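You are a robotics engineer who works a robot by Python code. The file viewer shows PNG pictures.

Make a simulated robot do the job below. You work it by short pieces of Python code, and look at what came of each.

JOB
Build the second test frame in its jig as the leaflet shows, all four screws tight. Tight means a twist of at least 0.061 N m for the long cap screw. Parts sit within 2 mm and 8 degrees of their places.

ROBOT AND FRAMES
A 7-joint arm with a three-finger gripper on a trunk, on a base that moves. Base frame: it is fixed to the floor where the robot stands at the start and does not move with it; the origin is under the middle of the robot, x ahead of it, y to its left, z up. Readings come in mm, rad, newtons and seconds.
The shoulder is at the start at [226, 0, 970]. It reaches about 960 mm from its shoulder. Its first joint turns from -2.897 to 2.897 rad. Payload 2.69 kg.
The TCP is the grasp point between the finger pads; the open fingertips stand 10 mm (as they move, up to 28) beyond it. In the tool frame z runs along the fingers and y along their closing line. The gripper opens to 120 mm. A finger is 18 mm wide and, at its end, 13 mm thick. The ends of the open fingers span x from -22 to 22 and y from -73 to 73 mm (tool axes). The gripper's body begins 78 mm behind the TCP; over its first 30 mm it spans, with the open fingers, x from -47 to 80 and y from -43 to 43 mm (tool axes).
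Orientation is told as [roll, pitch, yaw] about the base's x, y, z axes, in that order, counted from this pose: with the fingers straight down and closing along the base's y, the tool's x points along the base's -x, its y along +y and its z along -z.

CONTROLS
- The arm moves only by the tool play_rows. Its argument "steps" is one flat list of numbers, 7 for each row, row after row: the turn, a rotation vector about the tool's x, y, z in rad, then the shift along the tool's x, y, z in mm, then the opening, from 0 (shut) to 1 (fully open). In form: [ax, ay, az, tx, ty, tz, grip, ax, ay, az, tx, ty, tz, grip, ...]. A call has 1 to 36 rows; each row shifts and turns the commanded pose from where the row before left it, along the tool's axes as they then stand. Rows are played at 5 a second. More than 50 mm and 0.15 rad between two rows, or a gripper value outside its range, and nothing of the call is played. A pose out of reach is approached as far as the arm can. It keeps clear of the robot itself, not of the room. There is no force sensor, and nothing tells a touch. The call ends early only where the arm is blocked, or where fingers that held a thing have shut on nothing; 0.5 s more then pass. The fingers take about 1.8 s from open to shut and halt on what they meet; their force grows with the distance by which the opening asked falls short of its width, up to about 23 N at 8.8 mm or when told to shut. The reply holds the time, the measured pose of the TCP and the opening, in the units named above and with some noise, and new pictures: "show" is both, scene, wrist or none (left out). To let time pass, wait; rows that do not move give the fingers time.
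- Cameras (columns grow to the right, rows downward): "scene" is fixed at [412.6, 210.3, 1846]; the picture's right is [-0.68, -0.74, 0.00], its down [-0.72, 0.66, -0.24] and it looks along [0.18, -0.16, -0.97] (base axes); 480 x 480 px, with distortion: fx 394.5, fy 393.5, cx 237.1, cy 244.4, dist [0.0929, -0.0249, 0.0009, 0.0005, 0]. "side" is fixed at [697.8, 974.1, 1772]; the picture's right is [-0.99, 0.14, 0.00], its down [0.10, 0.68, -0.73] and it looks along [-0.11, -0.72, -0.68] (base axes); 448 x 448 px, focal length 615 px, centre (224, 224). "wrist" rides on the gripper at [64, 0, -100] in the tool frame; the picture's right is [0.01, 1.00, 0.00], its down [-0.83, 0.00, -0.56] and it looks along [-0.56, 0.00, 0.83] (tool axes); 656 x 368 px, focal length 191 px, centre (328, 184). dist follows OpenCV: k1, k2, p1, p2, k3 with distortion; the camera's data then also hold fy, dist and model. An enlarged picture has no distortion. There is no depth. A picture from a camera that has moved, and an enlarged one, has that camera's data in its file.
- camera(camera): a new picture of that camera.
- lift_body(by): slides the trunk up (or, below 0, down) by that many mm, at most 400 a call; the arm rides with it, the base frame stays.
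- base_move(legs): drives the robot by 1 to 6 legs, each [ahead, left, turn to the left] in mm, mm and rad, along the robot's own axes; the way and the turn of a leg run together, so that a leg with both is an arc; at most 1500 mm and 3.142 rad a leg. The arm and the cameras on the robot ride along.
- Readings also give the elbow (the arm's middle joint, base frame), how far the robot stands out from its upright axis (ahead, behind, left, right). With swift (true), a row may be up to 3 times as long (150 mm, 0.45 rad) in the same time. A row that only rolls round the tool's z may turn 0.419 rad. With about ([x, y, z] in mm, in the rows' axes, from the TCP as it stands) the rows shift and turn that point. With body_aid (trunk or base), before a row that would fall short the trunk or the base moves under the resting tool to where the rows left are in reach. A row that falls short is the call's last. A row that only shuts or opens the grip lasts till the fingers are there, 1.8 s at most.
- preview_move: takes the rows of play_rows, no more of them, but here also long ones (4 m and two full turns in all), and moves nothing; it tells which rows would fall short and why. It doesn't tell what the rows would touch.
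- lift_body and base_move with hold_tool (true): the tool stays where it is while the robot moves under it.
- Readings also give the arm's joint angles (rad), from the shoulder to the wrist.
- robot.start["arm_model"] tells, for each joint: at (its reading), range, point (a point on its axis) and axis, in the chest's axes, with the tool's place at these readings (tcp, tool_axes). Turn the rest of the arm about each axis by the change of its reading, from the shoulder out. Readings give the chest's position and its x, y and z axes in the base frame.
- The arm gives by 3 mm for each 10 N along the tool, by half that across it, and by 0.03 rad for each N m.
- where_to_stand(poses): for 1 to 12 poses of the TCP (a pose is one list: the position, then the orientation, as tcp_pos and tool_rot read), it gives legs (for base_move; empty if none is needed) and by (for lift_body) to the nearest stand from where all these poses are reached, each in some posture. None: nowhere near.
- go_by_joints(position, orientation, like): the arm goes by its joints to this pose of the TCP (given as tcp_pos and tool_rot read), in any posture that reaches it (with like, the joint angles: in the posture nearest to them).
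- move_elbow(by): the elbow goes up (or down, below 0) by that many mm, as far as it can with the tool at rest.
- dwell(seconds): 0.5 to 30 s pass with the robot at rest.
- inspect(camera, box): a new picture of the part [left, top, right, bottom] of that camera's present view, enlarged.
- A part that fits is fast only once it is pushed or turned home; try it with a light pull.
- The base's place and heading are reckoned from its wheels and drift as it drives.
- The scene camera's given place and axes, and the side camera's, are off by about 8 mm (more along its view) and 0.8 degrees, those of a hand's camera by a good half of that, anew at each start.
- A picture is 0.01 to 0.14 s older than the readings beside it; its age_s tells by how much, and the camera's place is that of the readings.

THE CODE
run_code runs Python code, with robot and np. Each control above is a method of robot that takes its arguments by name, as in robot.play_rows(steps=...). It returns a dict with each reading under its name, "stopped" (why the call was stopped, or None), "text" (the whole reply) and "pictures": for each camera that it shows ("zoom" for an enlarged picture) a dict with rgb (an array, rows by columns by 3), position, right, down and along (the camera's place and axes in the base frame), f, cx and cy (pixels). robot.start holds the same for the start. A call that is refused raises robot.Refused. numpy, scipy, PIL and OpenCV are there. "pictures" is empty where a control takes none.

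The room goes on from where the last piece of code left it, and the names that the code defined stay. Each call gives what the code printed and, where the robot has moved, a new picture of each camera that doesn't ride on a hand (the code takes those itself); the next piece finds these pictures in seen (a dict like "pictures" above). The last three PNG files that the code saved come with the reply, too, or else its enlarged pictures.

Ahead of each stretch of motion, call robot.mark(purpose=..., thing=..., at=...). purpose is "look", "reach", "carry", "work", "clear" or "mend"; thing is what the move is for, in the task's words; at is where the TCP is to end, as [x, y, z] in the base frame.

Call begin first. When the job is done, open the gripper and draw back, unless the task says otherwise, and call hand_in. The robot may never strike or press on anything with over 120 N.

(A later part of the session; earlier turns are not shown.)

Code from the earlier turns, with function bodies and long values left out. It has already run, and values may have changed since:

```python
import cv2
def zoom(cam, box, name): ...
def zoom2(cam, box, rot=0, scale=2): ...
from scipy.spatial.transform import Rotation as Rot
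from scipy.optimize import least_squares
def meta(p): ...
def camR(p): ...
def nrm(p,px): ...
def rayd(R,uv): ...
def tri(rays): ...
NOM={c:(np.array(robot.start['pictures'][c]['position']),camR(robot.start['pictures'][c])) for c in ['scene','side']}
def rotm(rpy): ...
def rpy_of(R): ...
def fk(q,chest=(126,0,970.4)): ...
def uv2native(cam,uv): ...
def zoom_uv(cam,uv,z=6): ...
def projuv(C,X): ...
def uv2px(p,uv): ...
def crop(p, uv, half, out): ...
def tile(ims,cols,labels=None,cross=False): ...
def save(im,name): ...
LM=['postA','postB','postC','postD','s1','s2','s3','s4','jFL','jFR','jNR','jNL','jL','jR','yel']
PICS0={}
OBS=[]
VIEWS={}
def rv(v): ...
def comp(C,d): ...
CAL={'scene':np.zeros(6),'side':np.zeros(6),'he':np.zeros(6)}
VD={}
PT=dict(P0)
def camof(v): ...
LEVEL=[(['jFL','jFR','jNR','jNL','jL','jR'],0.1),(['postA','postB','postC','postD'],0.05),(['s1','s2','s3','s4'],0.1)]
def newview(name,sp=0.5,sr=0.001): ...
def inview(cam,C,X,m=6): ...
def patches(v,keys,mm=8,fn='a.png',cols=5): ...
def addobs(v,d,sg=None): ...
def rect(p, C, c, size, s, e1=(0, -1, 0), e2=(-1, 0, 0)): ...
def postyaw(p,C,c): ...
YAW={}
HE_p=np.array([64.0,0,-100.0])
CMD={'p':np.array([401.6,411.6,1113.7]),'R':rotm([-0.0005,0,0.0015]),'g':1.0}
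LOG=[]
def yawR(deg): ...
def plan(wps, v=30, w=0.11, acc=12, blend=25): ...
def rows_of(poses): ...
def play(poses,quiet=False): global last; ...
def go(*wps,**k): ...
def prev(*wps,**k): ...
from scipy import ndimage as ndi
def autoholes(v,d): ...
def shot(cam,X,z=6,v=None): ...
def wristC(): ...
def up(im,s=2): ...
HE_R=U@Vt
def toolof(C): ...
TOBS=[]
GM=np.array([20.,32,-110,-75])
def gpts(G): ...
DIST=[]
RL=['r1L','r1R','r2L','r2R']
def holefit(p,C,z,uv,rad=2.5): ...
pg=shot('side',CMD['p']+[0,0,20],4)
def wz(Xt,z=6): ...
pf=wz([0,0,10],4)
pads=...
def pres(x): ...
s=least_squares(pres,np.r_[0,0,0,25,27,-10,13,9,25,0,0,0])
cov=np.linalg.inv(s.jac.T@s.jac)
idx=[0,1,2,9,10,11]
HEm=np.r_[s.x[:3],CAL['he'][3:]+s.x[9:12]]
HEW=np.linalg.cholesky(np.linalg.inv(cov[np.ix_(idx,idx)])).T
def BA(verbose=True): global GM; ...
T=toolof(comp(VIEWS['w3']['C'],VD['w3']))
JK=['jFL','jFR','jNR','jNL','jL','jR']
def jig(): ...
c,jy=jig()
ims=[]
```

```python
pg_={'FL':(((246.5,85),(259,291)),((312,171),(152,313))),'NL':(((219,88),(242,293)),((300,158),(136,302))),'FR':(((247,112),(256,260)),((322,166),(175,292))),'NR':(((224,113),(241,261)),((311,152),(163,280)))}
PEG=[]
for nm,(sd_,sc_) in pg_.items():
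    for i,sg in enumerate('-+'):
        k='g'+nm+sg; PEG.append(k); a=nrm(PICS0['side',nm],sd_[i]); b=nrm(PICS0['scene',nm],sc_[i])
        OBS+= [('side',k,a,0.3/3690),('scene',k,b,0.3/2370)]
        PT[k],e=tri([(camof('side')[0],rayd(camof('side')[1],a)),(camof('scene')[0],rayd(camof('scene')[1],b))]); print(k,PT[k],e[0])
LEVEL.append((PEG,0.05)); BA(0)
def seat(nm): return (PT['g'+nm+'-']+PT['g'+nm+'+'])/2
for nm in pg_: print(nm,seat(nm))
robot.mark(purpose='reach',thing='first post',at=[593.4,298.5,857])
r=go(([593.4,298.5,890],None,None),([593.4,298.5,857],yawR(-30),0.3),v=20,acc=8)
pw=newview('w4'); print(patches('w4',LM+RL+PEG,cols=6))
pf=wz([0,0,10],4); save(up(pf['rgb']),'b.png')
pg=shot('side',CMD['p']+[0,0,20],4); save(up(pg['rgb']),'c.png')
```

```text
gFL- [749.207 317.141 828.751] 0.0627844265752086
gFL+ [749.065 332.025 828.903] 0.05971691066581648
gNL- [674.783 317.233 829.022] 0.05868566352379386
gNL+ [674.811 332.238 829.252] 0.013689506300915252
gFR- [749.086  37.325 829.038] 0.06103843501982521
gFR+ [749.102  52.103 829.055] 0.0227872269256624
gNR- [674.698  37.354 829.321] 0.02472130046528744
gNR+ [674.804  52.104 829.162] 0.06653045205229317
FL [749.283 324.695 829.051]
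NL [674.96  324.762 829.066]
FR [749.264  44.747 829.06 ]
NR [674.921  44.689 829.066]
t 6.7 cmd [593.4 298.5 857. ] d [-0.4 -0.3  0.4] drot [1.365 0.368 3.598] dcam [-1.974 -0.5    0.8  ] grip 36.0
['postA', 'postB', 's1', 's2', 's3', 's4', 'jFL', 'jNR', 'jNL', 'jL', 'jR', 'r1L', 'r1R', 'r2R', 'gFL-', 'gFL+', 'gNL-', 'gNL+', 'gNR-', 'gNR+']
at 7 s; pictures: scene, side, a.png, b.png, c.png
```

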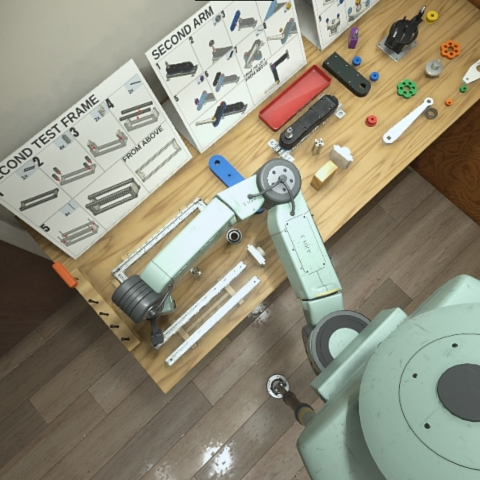

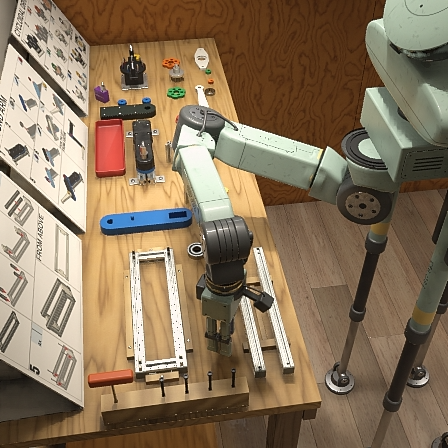

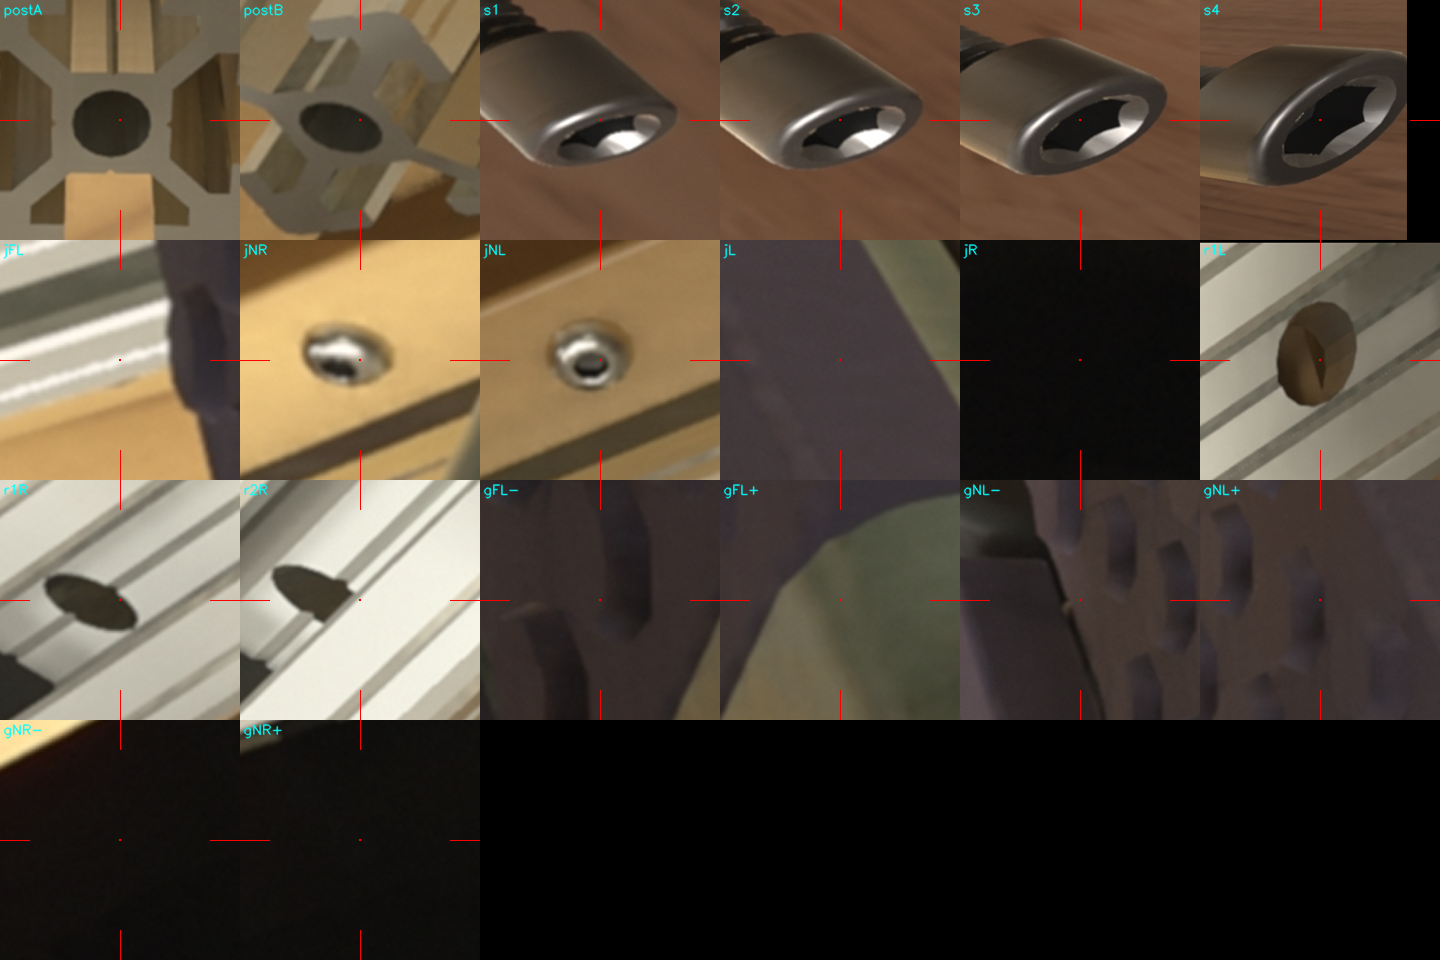

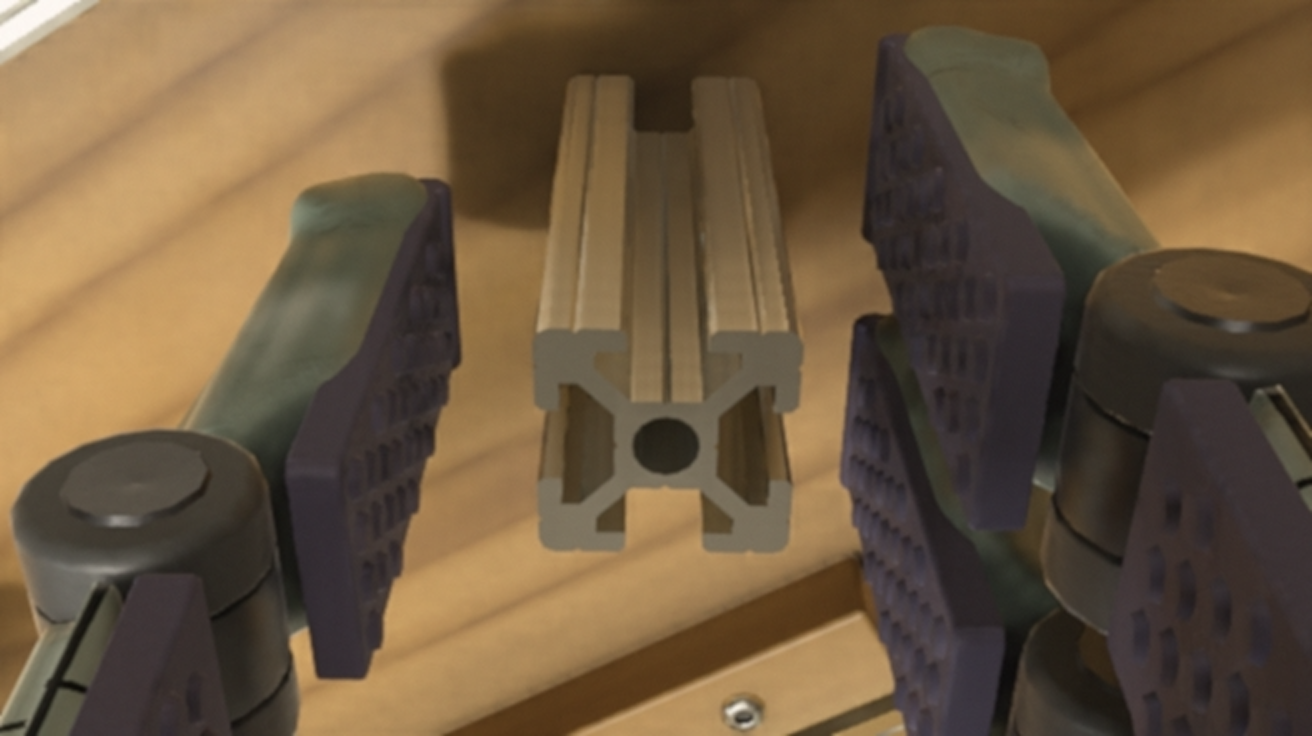

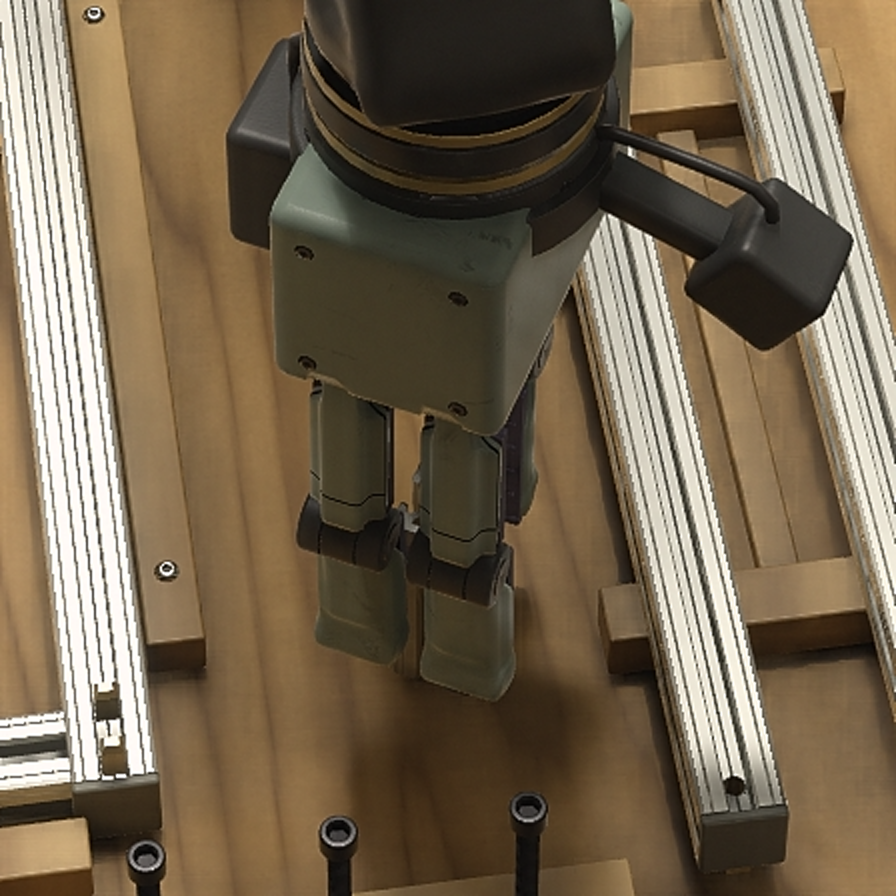

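```python
autoholes('w4',dict(postA=(111,123),postB=(101,128)))
addobs('w4',dict(s1=(129,135),s2=(133,131),s3=(134,125),s4=(137,119),jNL=(108,124),jNR=(98,128)))
addobs('w4',dict(r1L=(117,114),r1R=(91,122)),sg=2)
for i,px in enumerate([(303.5,252.5),(458,299),(307,362),(457.5,409.5)]): TOBS.append(('w4','side',i,nrm(pg,np.array(px)/2),0.5/pg['f']))
def fuse(v):
    V=VIEWS[v]; V.setdefault('Craw',V['C']); p1,R1=toolof(V['Craw'])
    p=(p1+V['tcp'])/2; R=R1@rv(Rot.from_matrix(R1.T@V['R']).as_rotvec()/2)
    V['C']=(p+R@HE_p,R@HE_R); V['sp']=0.55; V['sr']=0.001
    return R.T@(p1-V['tcp']),1e3*Rot.from_matrix(R1.T@V['R']).as_rotvec()
for v in ['w1','w2','w3','w4']: print(fuse(v))
BA(1)
def toolv(v): return toolof(comp(VIEWS[v]['C'],VD.get(v,np.zeros(6))))
for v,l in zip(['w2','w3','w4'],LOG):
    T=toolv(v); print(v,T[0]-l['cmd']['p'],1e3*Rot.from_matrix(T[1]@l['cmd']['R'].T).as_rotvec())
print((PT['postA']-T[0])@T[1],PT['postA'])
```

```text
postA dia 5.19 [111.548 123.602]
postB dia 5.16 [100.917 127.968]
(array([ 1.236, -0.197,  0.223]), array([ 0.232, -0.358,  0.224]))
(array([ 0.422, -0.976,  1.025]), array([-6.117,  1.511,  0.209]))
(array([2.294, 1.349, 1.374]), array([-2.877, -0.078,  1.372]))
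(array([ 1.375, -0.898, -0.33 ]), array([-2.018, -0.081, -1.094]))
scene [  0.205   3.713   9.92  -11.914   0.324   8.942] +- [1.245 1.465 2.027 1.362 1.252 1.274]
side [ 2.222  2.608  0.465 -0.958  3.993  2.386] +- [1.075 1.589 1.579 0.602 1.095 1.076]
he [-0.834  2.718  2.234  4.22  -5.768 -2.869] +- [0.105 1.047 1.667 0.834 0.832 1.018]
scene rms 0.39 27 
side rms 0.34 25 
w0 rms 0.42 12 [ 1.027  0.182 -0.501 -0.287  0.314  0.359]
w1 rms 0.42 9 [-0.284 -0.125 -0.138 -0.011 -0.052 -0.391]
w2 rms 0.36 13 [ 0.735 -0.229  0.485 -0.599 -0.225  0.878]
w3 rms 0.39 12 [-0.346  0.361 -0.677  0.38   0.073 -0.274]
w4 rms 0.44 10 [ 0.011  0.031  0.262  0.262  0.085 -0.191]
GM [  17.024   41.287 -127.21   -91.169] [0.063 0.687 1.934 1.939] rms 0.3627190937507849
w2 [1.399 2.136 0.496] [-0.404  4.028  0.319]
w3 [ 0.475 -1.283  0.254] [ 2.846 -0.005  2.553]
w4 [-1.083 -0.401  0.348] [0.609 1.152 3.258]
[-1.356  0.736  0.22 ] [593.859 298.064 857.127]
at 7 s; pictures: none, as the robot has not moved
```

```python
p1=CMD['p']+CMD['R']@np.array([-1.2,0.7,0])
r=play([(p1,CMD['R'],0.24),(p1,CMD['R'],0.08)])
pw=newview('w5'); fuse('w5'); print(patches('w5',['postA','postB','s1','s2','s3','s4','jNL','jNR','r1L','r1R']))
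pf=wz([0,0,10],4); save(up(pf['rgb']),'b.png')
```

```text
t 7.6 cmd [594.789 298.506 857.   ] d [-0.789  0.794  1.   ] drot [4.097 1.103 2.594] dcam [-1.364  0.694  0.5  ] grip 19.9
['postA', 'postB', 's1', 's2', 's3', 's4', 'jNL', 'jNR', 'r1L', 'r1R']
at 8 s; pictures: scene, side, a.png, b.png
```

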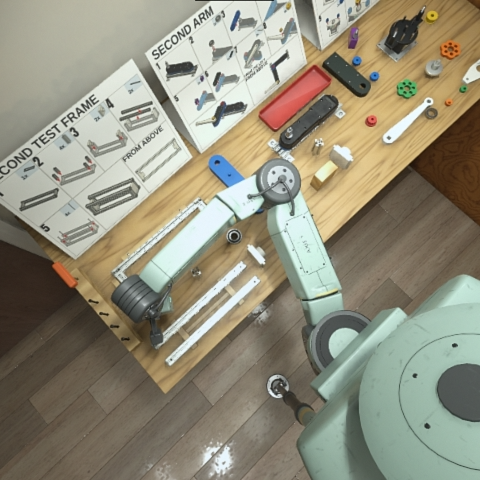

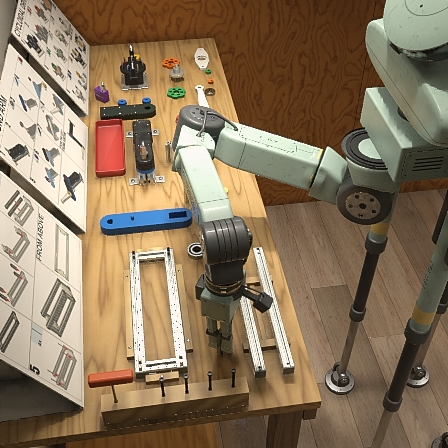

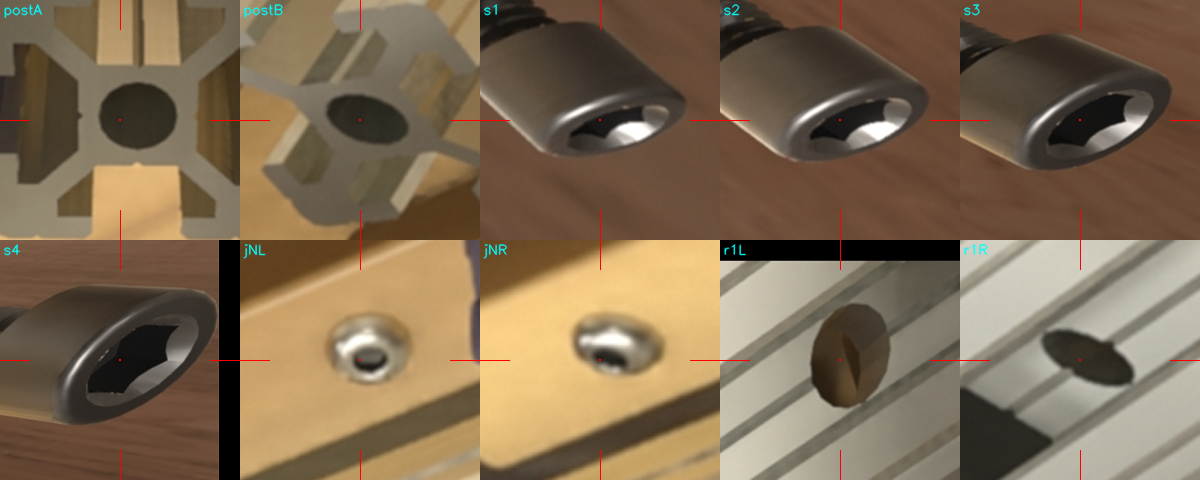

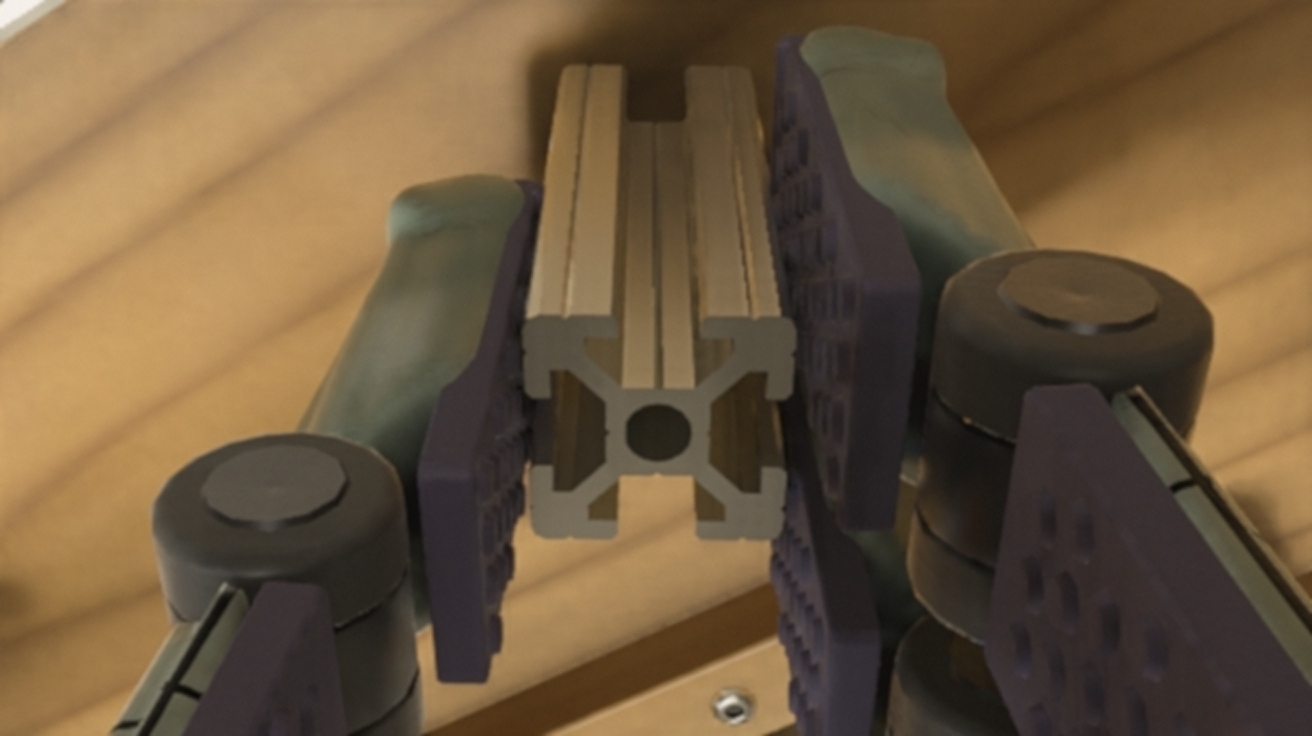

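```python
autoholes('w5',dict(postB=(127,119)))
addobs('w5',dict(s1=(137,124),s2=(138,123),s3=(139,120),s4=(145,119),jNL=(130,117),jNR=(127,119)))
addobs('w5',dict(r1L=(130,116),r1R=(128,117)),sg=2)
robot.mark(purpose='carry',thing='first post',at=[749.7,324.7,877])
r=go(([594.8,298.5,912],None,None),([749.7,324.7,912],yawR(0),None),([749.7,324.7,890],None,None))
pw=newview('w6'); fuse('w6'); print(patches('w6',[k for k in LM+RL+PEG if k!='postA'],cols=6))
pf=wz([0,0,30],4); save(up(pf['rgb']),'b.png')
pg=shot('side',CMD['p']+[0,0,10],3.5); save(up(pg['rgb']),'c.png')
```

```text
postB dia 5.09 [127.532 119.82 ]
t 10.1 cmd [749.7 324.7 890. ] d [2.  0.8 1.8] drot [-1.001  0.999  2.   ] dcam [1.8 0.8 2.4] grip 19.9
['s1', 'jFL', 'jFR', 'jL', 'gFL-', 'gFL+', 'gNL-', 'gNL+', 'gFR+']
at 10 s; pictures: scene, side, a.png, b.png, c.png
```

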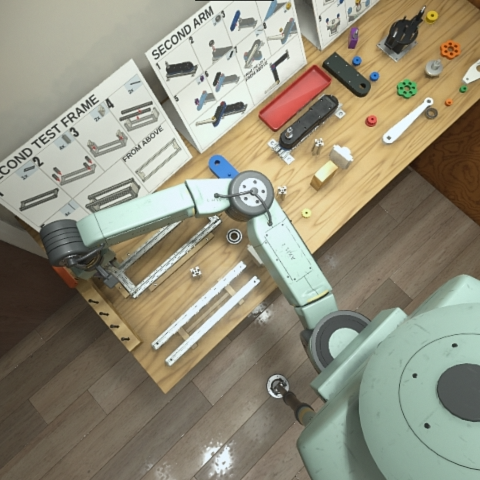

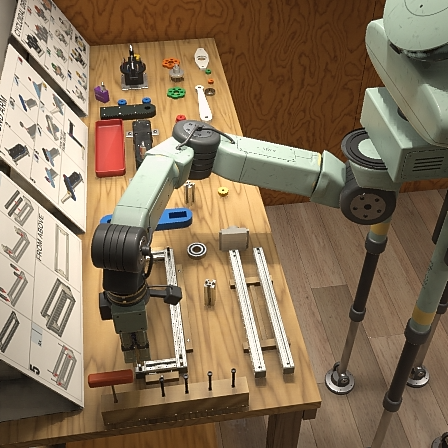

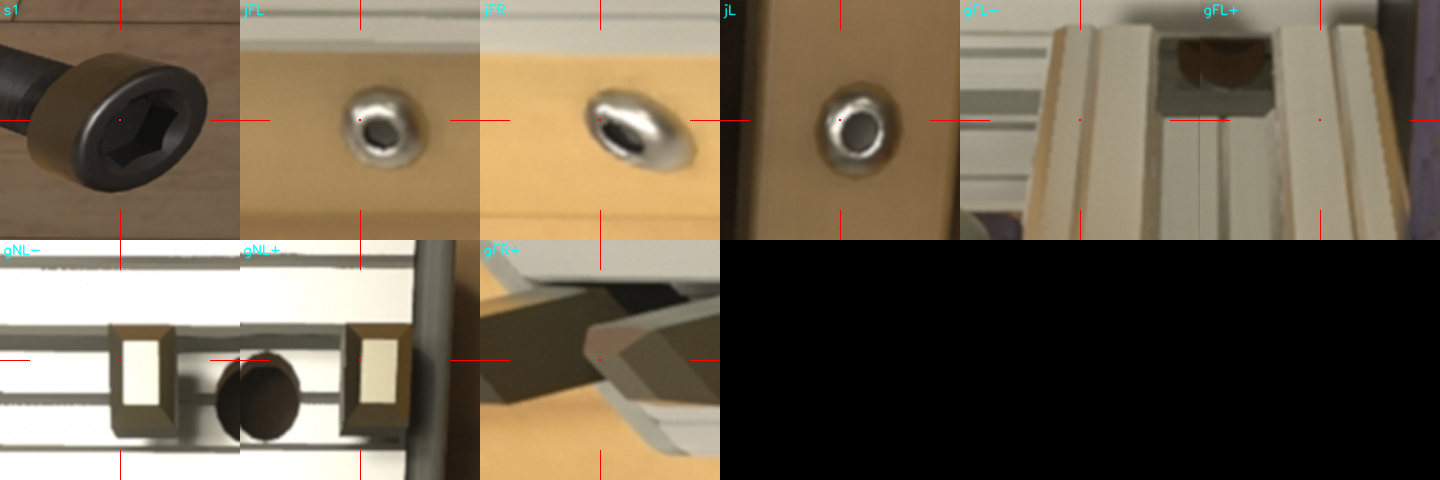

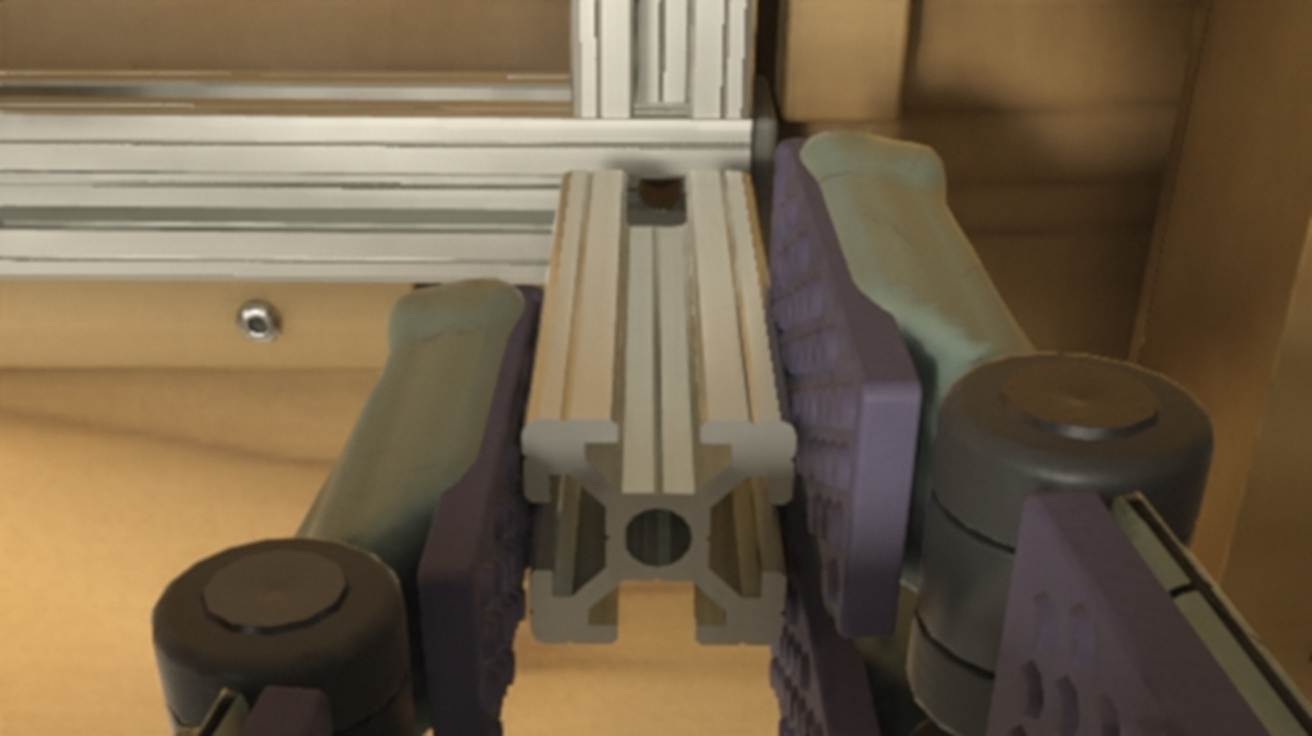

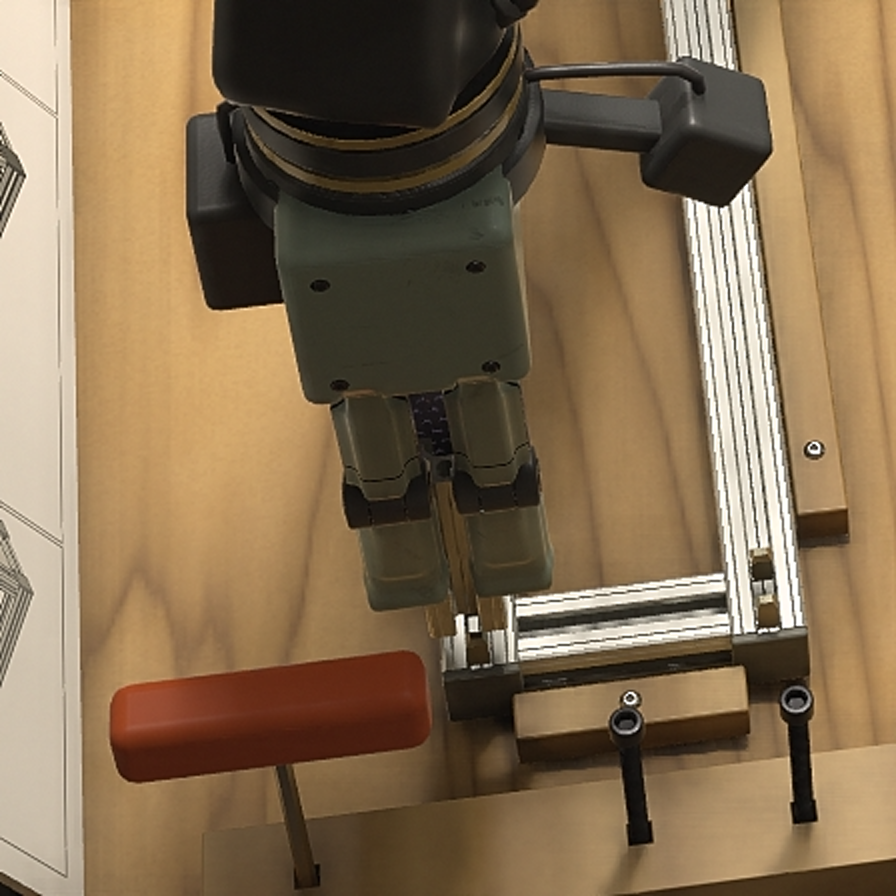

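```python
addobs('w6',{'s1':(141,126),'jFL':(140,133),'jFR':(141,135),'jL':(141,131)})
addobs('w6',{'gNL-':(141,132.3),'gNL+':(139,131)},sg=1)
for i,px in enumerate([(320,286),(476,266.5),(339.5,385.5),(491,366.5)]): TOBS.append(('w6','side',i,nrm(pg,np.array(px)/2),0.5/pg['f']))
BA(1)
def samples(segs,step=1.0):
    A=[];D=[]
    for a,b in segs:
        a=np.array(a,float);b=np.array(b,float)
        A.append((a,b))
    return A
def edgefit(views,x0,prior=None,wins=(10,6,3,3),fn=None,thr=4,step=1.0):
    # views: list of (pic, func(x)->(C,segs)); segs array n,2,3
    x=np.array(x0,float); data=[]
    for p,f in views:
        C,S=f(x); S=np.asarray(S,float); L=np.linalg.norm(S[:,1]-S[:,0],axis=1); si=[];t=[]
        for i,l in enumerate(L):
            n=int(np.clip(l/step,1,20)); si+=[i]*n; t+=list((np.arange(n)+.5)/n)
        data.append((cv2.GaussianBlur(p['rgb'].astype('f4'),(0,0),0.7),np.array(si),np.array(t)[:,None]))
    def pts(x,j):
        p,f=views[j]; C,S=f(x); S=np.asarray(S,float); _,si,t=data[j]
        X=S[si,0]*(1-t)+S[si,1]*t; a=uv2px(p,projuv(C,X)); b=uv2px(p,projuv(C,X+1e-3*(S[si,1]-S[si,0]))); d=b-a; d/=np.linalg.norm(d,axis=1)[:,None]
        return a,np.c_[-d[:,1],d[:,0]]
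    for w in wins:
        M=[]
        for j in range(len(views)):
            a,n=pts(x,j); im=data[j][0]; s=np.arange(-w-1,w+1.01,0.25)
            Q=a[:,None]+s[None,:,None]*n[:,None]-0.5
            pr=np.stack([ndi.map_coordinates(im[...,c],[Q[...,1],Q[...,0]],order=3,mode='nearest') for c in range(3)],-1)
            g=np.linalg.norm(pr[:,4:]-pr[:,:-4],axis=2)/1.73; sc=s[2:-2]
            ismax=(g[:,1:-1]>=g[:,2:])&(g[:,1:-1]>=g[:,:-2]); gw=g[:,1:-1]*ismax*np.exp(-(sc[1:-1]/w)**2)
            k=gw.argmax(1)+1; ii=np.arange(len(k)); g0,g1,g2=g[ii,k-1],g[ii,k],g[ii,k+1]
            off=sc[k]+0.25*np.clip(0.5*(g0-g2)/(g0-2*g1+g2-1e-9),-1,1)
            ok=(g1>thr)&(gw.max(1)>0)&(a[:,0]>2)&(a[:,1]>2)&(a[:,0]<im.shape[1]-2)&(a[:,1]<im.shape[0]-2)
            M.append((a+off[:,None]*n,n,ok))
        def res(x):
            e=[((pts(x,j)[0]-m)*n).sum(1)[ok]/0.5 for j,(m,n,ok) in enumerate(M)]
            return np.concatenate(e+([prior(x)] if prior else []))
        so=least_squares(res,x,loss='cauchy',f_scale=max(1.0,w/3),x_scale='jac'); x=so.x
    sd=np.sqrt(np.diag(np.linalg.pinv(so.jac.T@so.jac)))
    if fn:
        ims=[]
        for j,(p,f) in enumerate(views):
            a,n=pts(x,j); lo=np.clip(a.min(0)-25,0,None).astype(int); hi=np.minimum(a.max(0)+25,p['rgb'].shape[1::-1]).astype(int)
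            sc=min(700/(hi[1]-lo[1]),(1300/len(views))/(hi[0]-lo[0]),6); im=up(p['rgb'][lo[1]:hi[1],lo[0]:hi[0]],sc).copy()
            m,n,ok=M[j]; e=np.abs(((a-m)*n).sum(1))
            for q,o,ee in zip(a,ok,e): cv2.circle(im,tuple(int(v) for v in ((q-lo)*sc-0.5)*16),20,(0,255,0) if o and ee<1 else (255,0,0),-1,cv2.LINE_AA,4)
            ims.append(im)
        save(tile(ims,len(ims)),fn)
    return x,sd,float(np.mean(np.abs(so.fun)<2))
def post_top():
    S=[]
    for k in range(4):
        R=rv([0,0,k*np.pi/2])
        for s in (-1,1):
            for a,b in [((10,3.6*s),(10,5.8*s)),((8.5,3.1*s),(9.6,3.1*s)),((3.9,0.7*s),(3.9,2.4*s))]: S.append([R@[*a,0],R@[*b,0]])
    for a in np.arange(12)*np.pi/6: S.append([[2.62*np.cos(a-.1),2.62*np.sin(a-.1),0],[2.62*np.cos(a+.1),2.62*np.sin(a+.1),0]])
    return np.array(S)
PTOP=post_top()
def post_model(H):
    S=list(PTOP)
    for s in (-1,1): S+=[[[10,3.6*s,H],[10,8.3*s,H]],[[9.8,3.1*s,H-9],[9.8,3.1*s,H-1]]]
    S+=[[[3.9,-2.4,H],[3.9,2.4,H]]]
    return np.array(S,float)
def xf(S,x): return S@rv(x[3:6]).T+x[:3]
def post_in_hand(x0=(0,0,0,0,0,0),H=55,fn='a.png',free=False):
    p=wz([0,0,17],6)
    return edgefit([(p,lambda x:(p['Ct'],xf(post_model(x[6]),x)))],np.r_[x0,H],prior=lambda x:np.r_[(x[6]-H)/(3 if free else 0.02),x[3:5]/(0.003 if free else 0.03)],fn=fn)
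xp,sd,q=post_in_hand(free=True); print(xp,sd,q)
T=toolv('w6'); print(T[0]-CMD['p'],1e3*rpy_of(T[1]))
bot=T[0]+T[1]@(xp[:3]+rv(xp[3:6])@[0,0,xp[6]]); print('bottom',bot,'seat',seat('FL'),1e3*rpy_of(T[1]@rv(xp[3:6])))
```

```text
scene [  0.175   4.004  10.095 -11.553  -0.187   8.362] +- [1.21  1.432 1.966 1.315 1.208 1.199]
side [ 2.872  2.736  0.258 -1.123  3.19   2.234] +- [0.998 1.546 1.53  0.586 1.029 1.003]
he [-0.862  2.643  2.503  3.942 -5.489 -3.299] +- [0.098 1.028 1.594 0.777 0.771 0.984]
scene rms 0.41 27 
side rms 0.37 25 
w0 rms 0.43 12 [ 1.156  0.246 -0.514 -0.36   0.45   0.235]
w1 rms 0.4 9 [-0.129 -0.073 -0.182 -0.043  0.073 -0.509]
w2 rms 0.38 13 [ 1.042 -0.175  0.374 -0.639  0.013  0.82 ]
w3 rms 0.41 12 [ 0.01   0.394 -0.817  0.335  0.377 -0.294]
w4 rms 0.41 10 [ 0.374  0.085  0.124  0.269  0.452 -0.222]
w5 rms 0.53 9 [-0.195  0.005  0.208 -0.576 -0.424 -0.535]
w6 rms 0.46 6 [-0.876 -0.459 -0.016  0.617 -0.384  0.335]
GM [  17.029   41.425 -127.125  -91.1  ] [0.055 0.547 1.895 1.899] rms 0.3540416273559724
[-0.157  0.104  0.087  0.007  0.006  0.003 55.838] [0.125 0.019 0.207 0.002 0.005 0.004 0.842] 0.8727272727272727
[ 1.262 -0.286  1.698] [-2.32   3.026  0.618]
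bottom [750.632 324.014 835.778] seat [749.867 324.726 829.8  ] [-9.052  8.677 -2.4  ]
at 10 s; pictures: a.png
```

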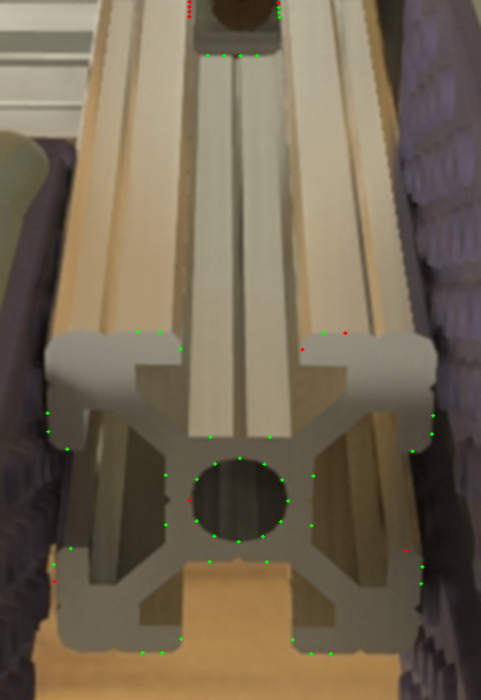

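```python
def post_model(H):
    S=list(PTOP)
    for s in (-1,1): S+=[[[10,3.6*s,H],[10,8.3*s,H]],[[9.8,3.1*s,H-6],[9.8,3.1*s,H-1]]]
    S+=[[[3.9,-2.4,H],[3.9,2.4,H]]]
    return np.array(S,float)
def post_in_hand(x0=(0,0,0,0,0,0),H=55,fn='a.png',free=False):
    p=wz([0,0,21],4.8)
    return edgefit([(p,lambda x:(p['Ct'],xf(post_model(x[6]),x)))],np.r_[x0,H],prior=lambda x:np.r_[(x[6]-H)/(3 if free else 0.02),x[3:5]/(0.003 if free else 0.03)],fn=fn,step=0.5)
xp,sd,q=post_in_hand(free=True); print(xp,sd,q)
bot=T[0]+T[1]@(xp[:3]+rv(xp[3:6])@[0,0,xp[6]]); print('bottom',bot,'seat',seat('FL'),1e3*rpy_of(T[1]@rv(xp[3:6])))
p=shot('side',seat('FL')); q=crop(p,projuv(p['C'],seat('FL')+[0,8,0]),55,880)
def draw(q,C,segs,col=(255,0,0)):
    im=q['rgb']
    for a,b in segs:
        A=(uv2px(q,projuv(C,a))-.5)*16;B=(uv2px(q,projuv(C,b))-.5)*16
        cv2.line(im,tuple(int(v) for v in A),tuple(int(v) for v in B),col,1,cv2.LINE_AA,4)
    return im
S=T[0]+xf(PTOP[:24]+[0,0,xp[6]],xp)@T[1].T
save(draw(q,p['C'],S),'b.png')
```

```text
[-0.029  0.089 -0.14   0.009  0.014  0.004 54.214] [0.114 0.017 0.185 0.001 0.004 0.003 0.69 ] 0.9
bottom [750.059 323.895 837.636] seat [749.867 324.726 829.8  ] [-11.288  17.159  -3.062]
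at 10 s; pictures: a.png, b.png
```

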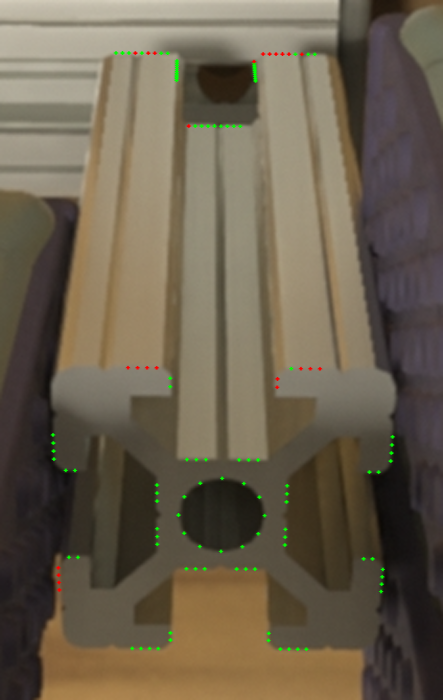

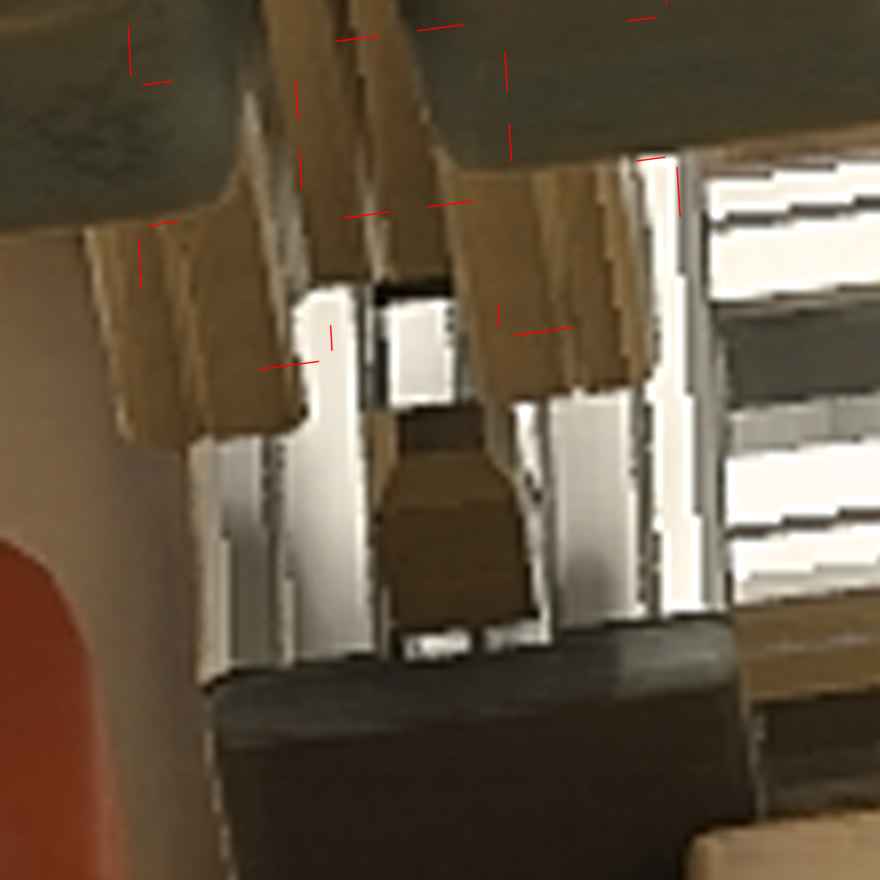

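```python
def post_side(H):
    S=[]
    for s in (-1,1): S+=[[[3.6*s,10,H],[8.3*s,10,H]]]
    S+=[[[-2.4,3.9,H],[2.4,3.9,H]],[[-3.1,9.8,H-2],[-3.1,9.8,H-0.5]],[[3.1,9.8,H-3],[3.1,9.8,H-0.5]],[[-10,8.5,H-8],[-10,8.5,H-1]]]
    return np.array(S,float)
def post_both(T,x0=(0,0,0,0,0,0),H=58,free=False,fn='a.png'):
    p=wz([0,0,22],4.8); ps=shot('side',T[0]+[0,0,-50])
    return edgefit([(p,lambda x:(p['Ct'],xf(post_model(x[6]),x))),(ps,lambda x:(ps['C'],T[0]+xf(post_side(x[6]),x)@T[1].T))],np.r_[x0,H],prior=lambda x:np.r_[(x[6]-H)/(3 if free else 0.02),x[3:5]/0.03],fn=fn,step=0.5,wins=(6,4,2,2))
xp,sd,q=post_both(T,free=True); print(xp,sd,q)
bot=T[0]+T[1]@(xp[:3]+rv(xp[3:6])@[0,0,xp[6]]); print('bottom',bot,'seat',seat('FL'),1e3*rpy_of(T[1]@rv(xp[3:6])))
ims=[]
for k in ['postB','postC','postD']:
    ps=shot('side',PT[k]-[0,0,30]); Rk=yawR(np.degrees(np.mean(YAW[k])))
    print(k,edgefit([(ps,lambda x:(ps['C'],PT[k]+post_side(x[0])[:2]@Rk.T))],[58],step=0.5,wins=(6,3,2),fn='b.png'),PT[k])
```

```text
[-0.458  0.121  0.611  0.006 -0.004  0.001 57.561] [0.069 0.02  0.114 0.001 0.001 0.002 0.131] 0.9080459770114943
bottom [751.451 324.069 833.527] seat [749.867 324.726 829.8  ] [-8.092 -0.593 -0.681]
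postB (array([57.165]), array([0.086]), 1.0) [603.22  177.341 857.014]
postC (array([57.331]), array([0.086]), 1.0) [ 610.446 -133.558  856.996]
postD (array([56.944]), array([0.18]), 0.7777777777777778) [ 640.256 -300.483  857.012]
at 10 s; pictures: a.png, b.png
```

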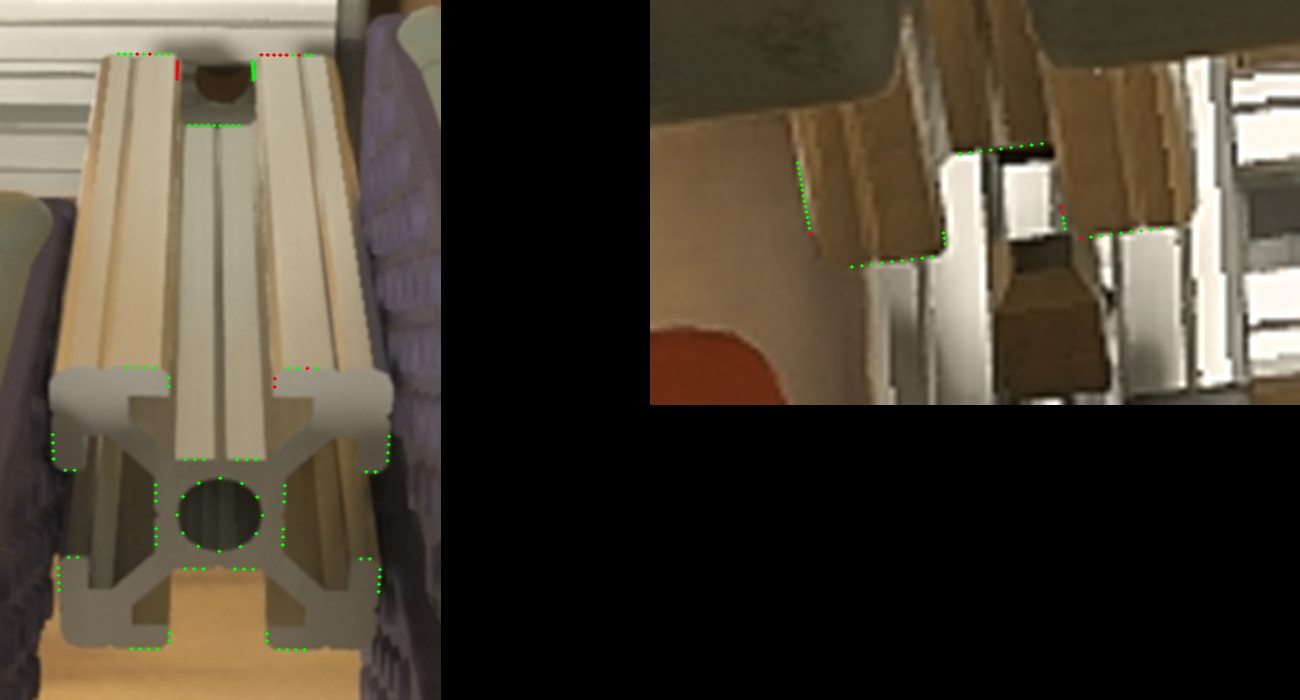

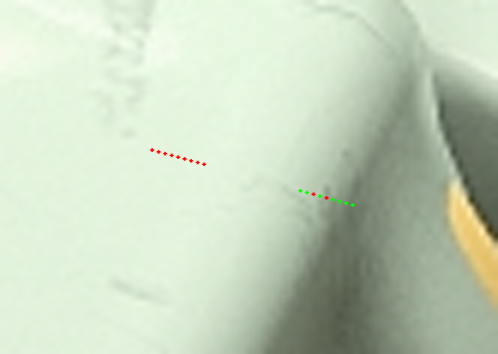

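```python
HP=57.2
def corrected(point,dpos,drot=(0,0,0)):
    Rr=rv(drot); return point+Rr@(CMD['p']-point)+dpos, Rr@CMD['R']
d=seat('FL')-bot
p1,R1=corrected(bot,np.r_[d[:2],-2],[0.006,0,0])
r=play([(p1,R1,CMD['g'])]+[(p1-[0,0,z],R1,CMD['g']) for z in (1,3.5,7,10,12.3)])
def check_post(nm,fn='a.png'):
    X=seat(nm)-[0,0,10]
    pf=wz([0,0,30],4.5); ps=shot('side',X); q=crop(ps,projuv(ps['C'],X+[0,0,8]),60,552)
    save(tile([up(pf['rgb'][:,128:528],1.5),q['rgb']],2),fn)
check_post('FL')
xp2,sd,q=post_in_hand(xp[:6],HP,fn=None); print(xp2,q)
```

```text
t 11.7 cmd [748.115 325.019 875.703] d [ 0.085 -1.219  1.597] drot [ 0.004 -3.     3.   ] dcam [-0.715  1.181  0.999] grip 19.9
[-0.38   0.112  0.442  0.003 -0.002  0.001 57.199] 0.9166666666666666
at 12 s; pictures: scene, side, a.png
```

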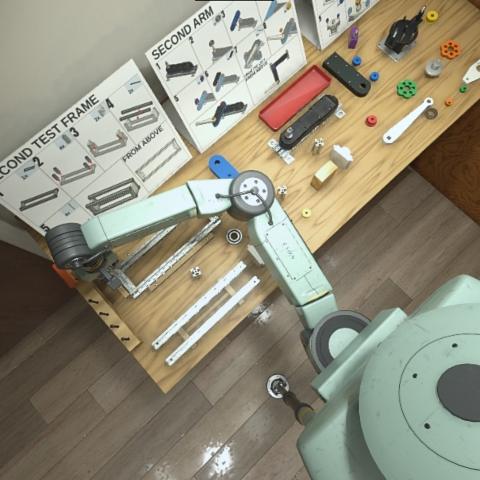

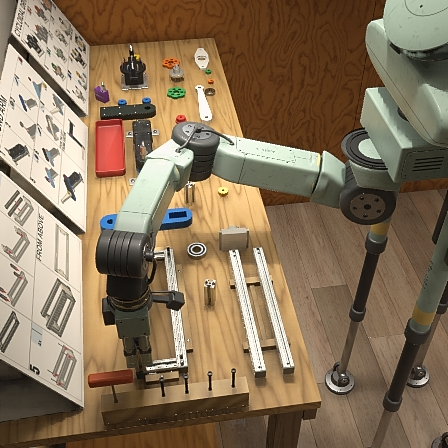

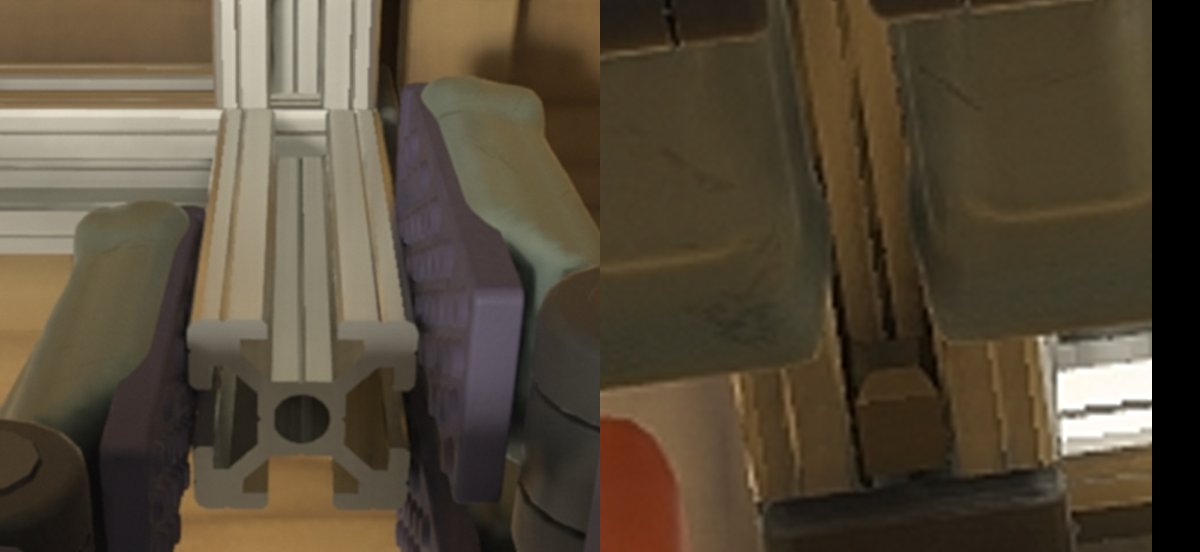

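```python
robot.mark(purpose='work',thing='first post',at=[749.7,324.7,876])
ps0=shot('side',seat('FL')); pw0=wz([0,0,45],6)
r=go((CMD['p']-[0,0,2.5],None,None))
ps1=shot('side',seat('FL')); pw1=wz([0,0,45],6)
def shift(a,b,box):
    l,t,rr,bb=box; A=cv2.cvtColor(a['rgb'],cv2.COLOR_RGB2GRAY).astype('f4');B=cv2.cvtColor(b['rgb'],cv2.COLOR_RGB2GRAY).astype('f4')
    m=cv2.matchTemplate(B,A[t:bb,l:rr],cv2.TM_CCOEFF_NORMED); _,v,_,(x,y)=cv2.minMaxLoc(m)
    W=np.array([[1,0,x],[0,1,y]],'f4')
    try: v,W=cv2.findTransformECC(A[t:bb,l:rr],B,W,cv2.MOTION_TRANSLATION)
    except Exception as e: pass
    return W[:,2]-[l,t],v
print(shift(pw0,pw1,(20,20,250,250)))
print(post_in_hand(xp[:6],HP,fn=None))
check_post('FL')
```

```text
t 12.1 cmd [748.115 325.019 873.203] d [-0.015 -1.119  4.097] drot [-1.997 -5.001  0.995] dcam [-0.415  1.381  4.799] grip 19.9
(array([-0.119,  0.715]), 0.996456296237703)
(array([-0.409,  0.105,  0.49 ,  0.002, -0.003,  0.002, 57.2  ]), array([0.084, 0.022, 0.142, 0.001, 0.001, 0.002, 0.02 ]), 0.9323308270676691)
at 12 s; pictures: scene, side, a.png
```

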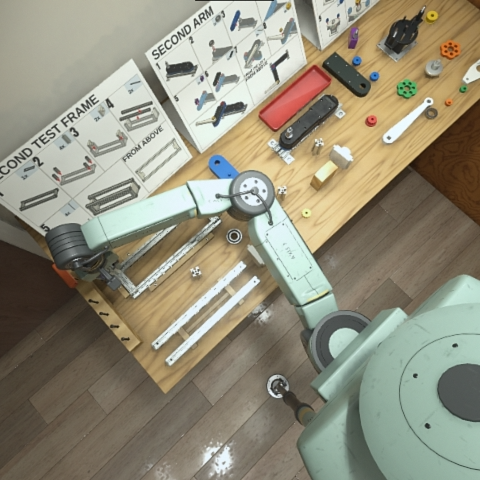

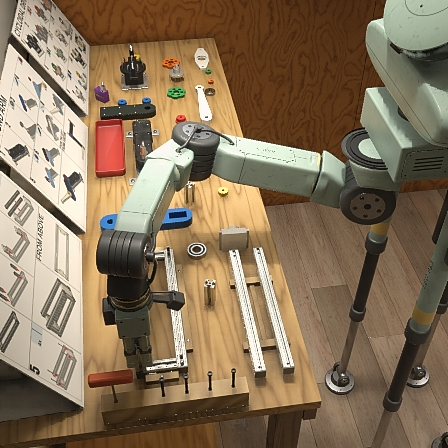

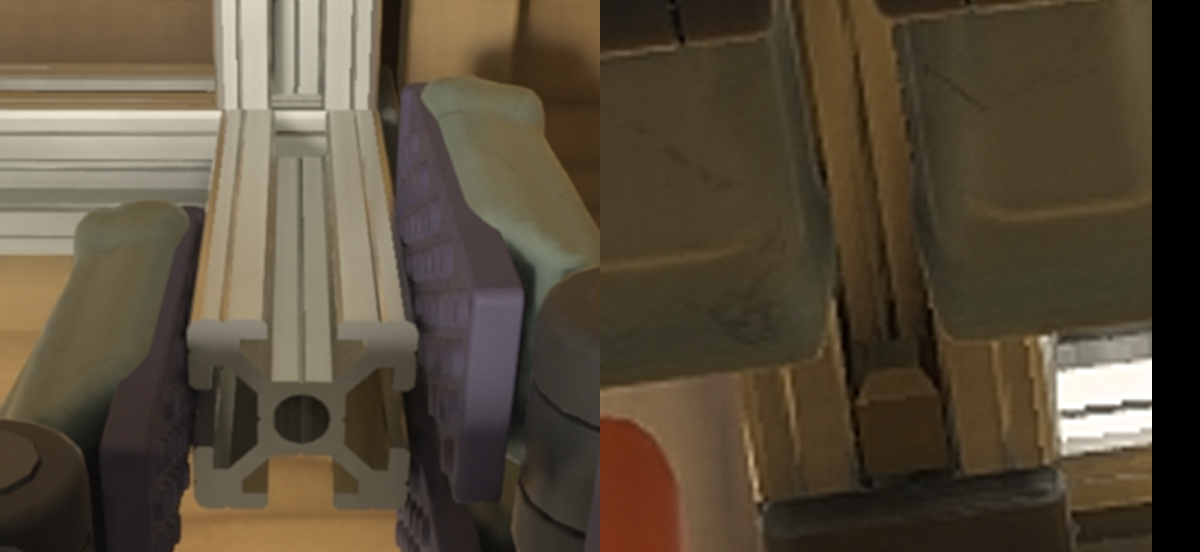

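```python
def release(up_=2.3,g=0.3):
    p=CMD['p']+[0,0,up_]
    return [(p,CMD['R'],CMD['g']),(p,CMD['R'],g)]
def chain(*parts):
    sv=dict(CMD); out=[]
    for f in parts:
        ps=f() ; out+=ps; CMD['p'],CMD['R'],CMD['g']=ps[-1]
    CMD.update(sv); return out
robot.mark(purpose='clear',thing='first post',at=[748,325,876])
play(release(),quiet=True)
B=PT['postB']+[0.5,0.2,0]
robot.mark(purpose='reach',thing='second post',at=B.tolist())
r=go(([748.1,325,935],None,None),([B[0],B[1],920],yawR(-18.6),None),(B,None,None),blend=22)
pw=newview('w7'); fuse('w7'); print(patches('w7',[k for k in LM+RL+PEG if k!='postA'],cols=6))
xp,sd,q=post_in_hand((0,0,0,0,0,0),HP,fn='b.png'); print(xp,q)
```

```text
t 16.0 cmd [603.72  177.541 857.014] d [0.18  1.359 0.386] drot [-3.48  -0.945  3.628] dcam [0.438 0.046 0.486] grip 36.2
['postB', 'postC', 'jFL', 'jFR', 'jNR', 'jNL', 'jL', 'jR', 'r1R', 'gFL-', 'gFL+', 'gNL-', 'gNL+', 'gFR-', 'gFR+', 'gNR-', 'gNR+']
[-2.447 -0.379  5.461  0.013  0.044 -0.023 57.2  ] 0.7402597402597403
at 16 s; pictures: scene, side, a.png, b.png
```

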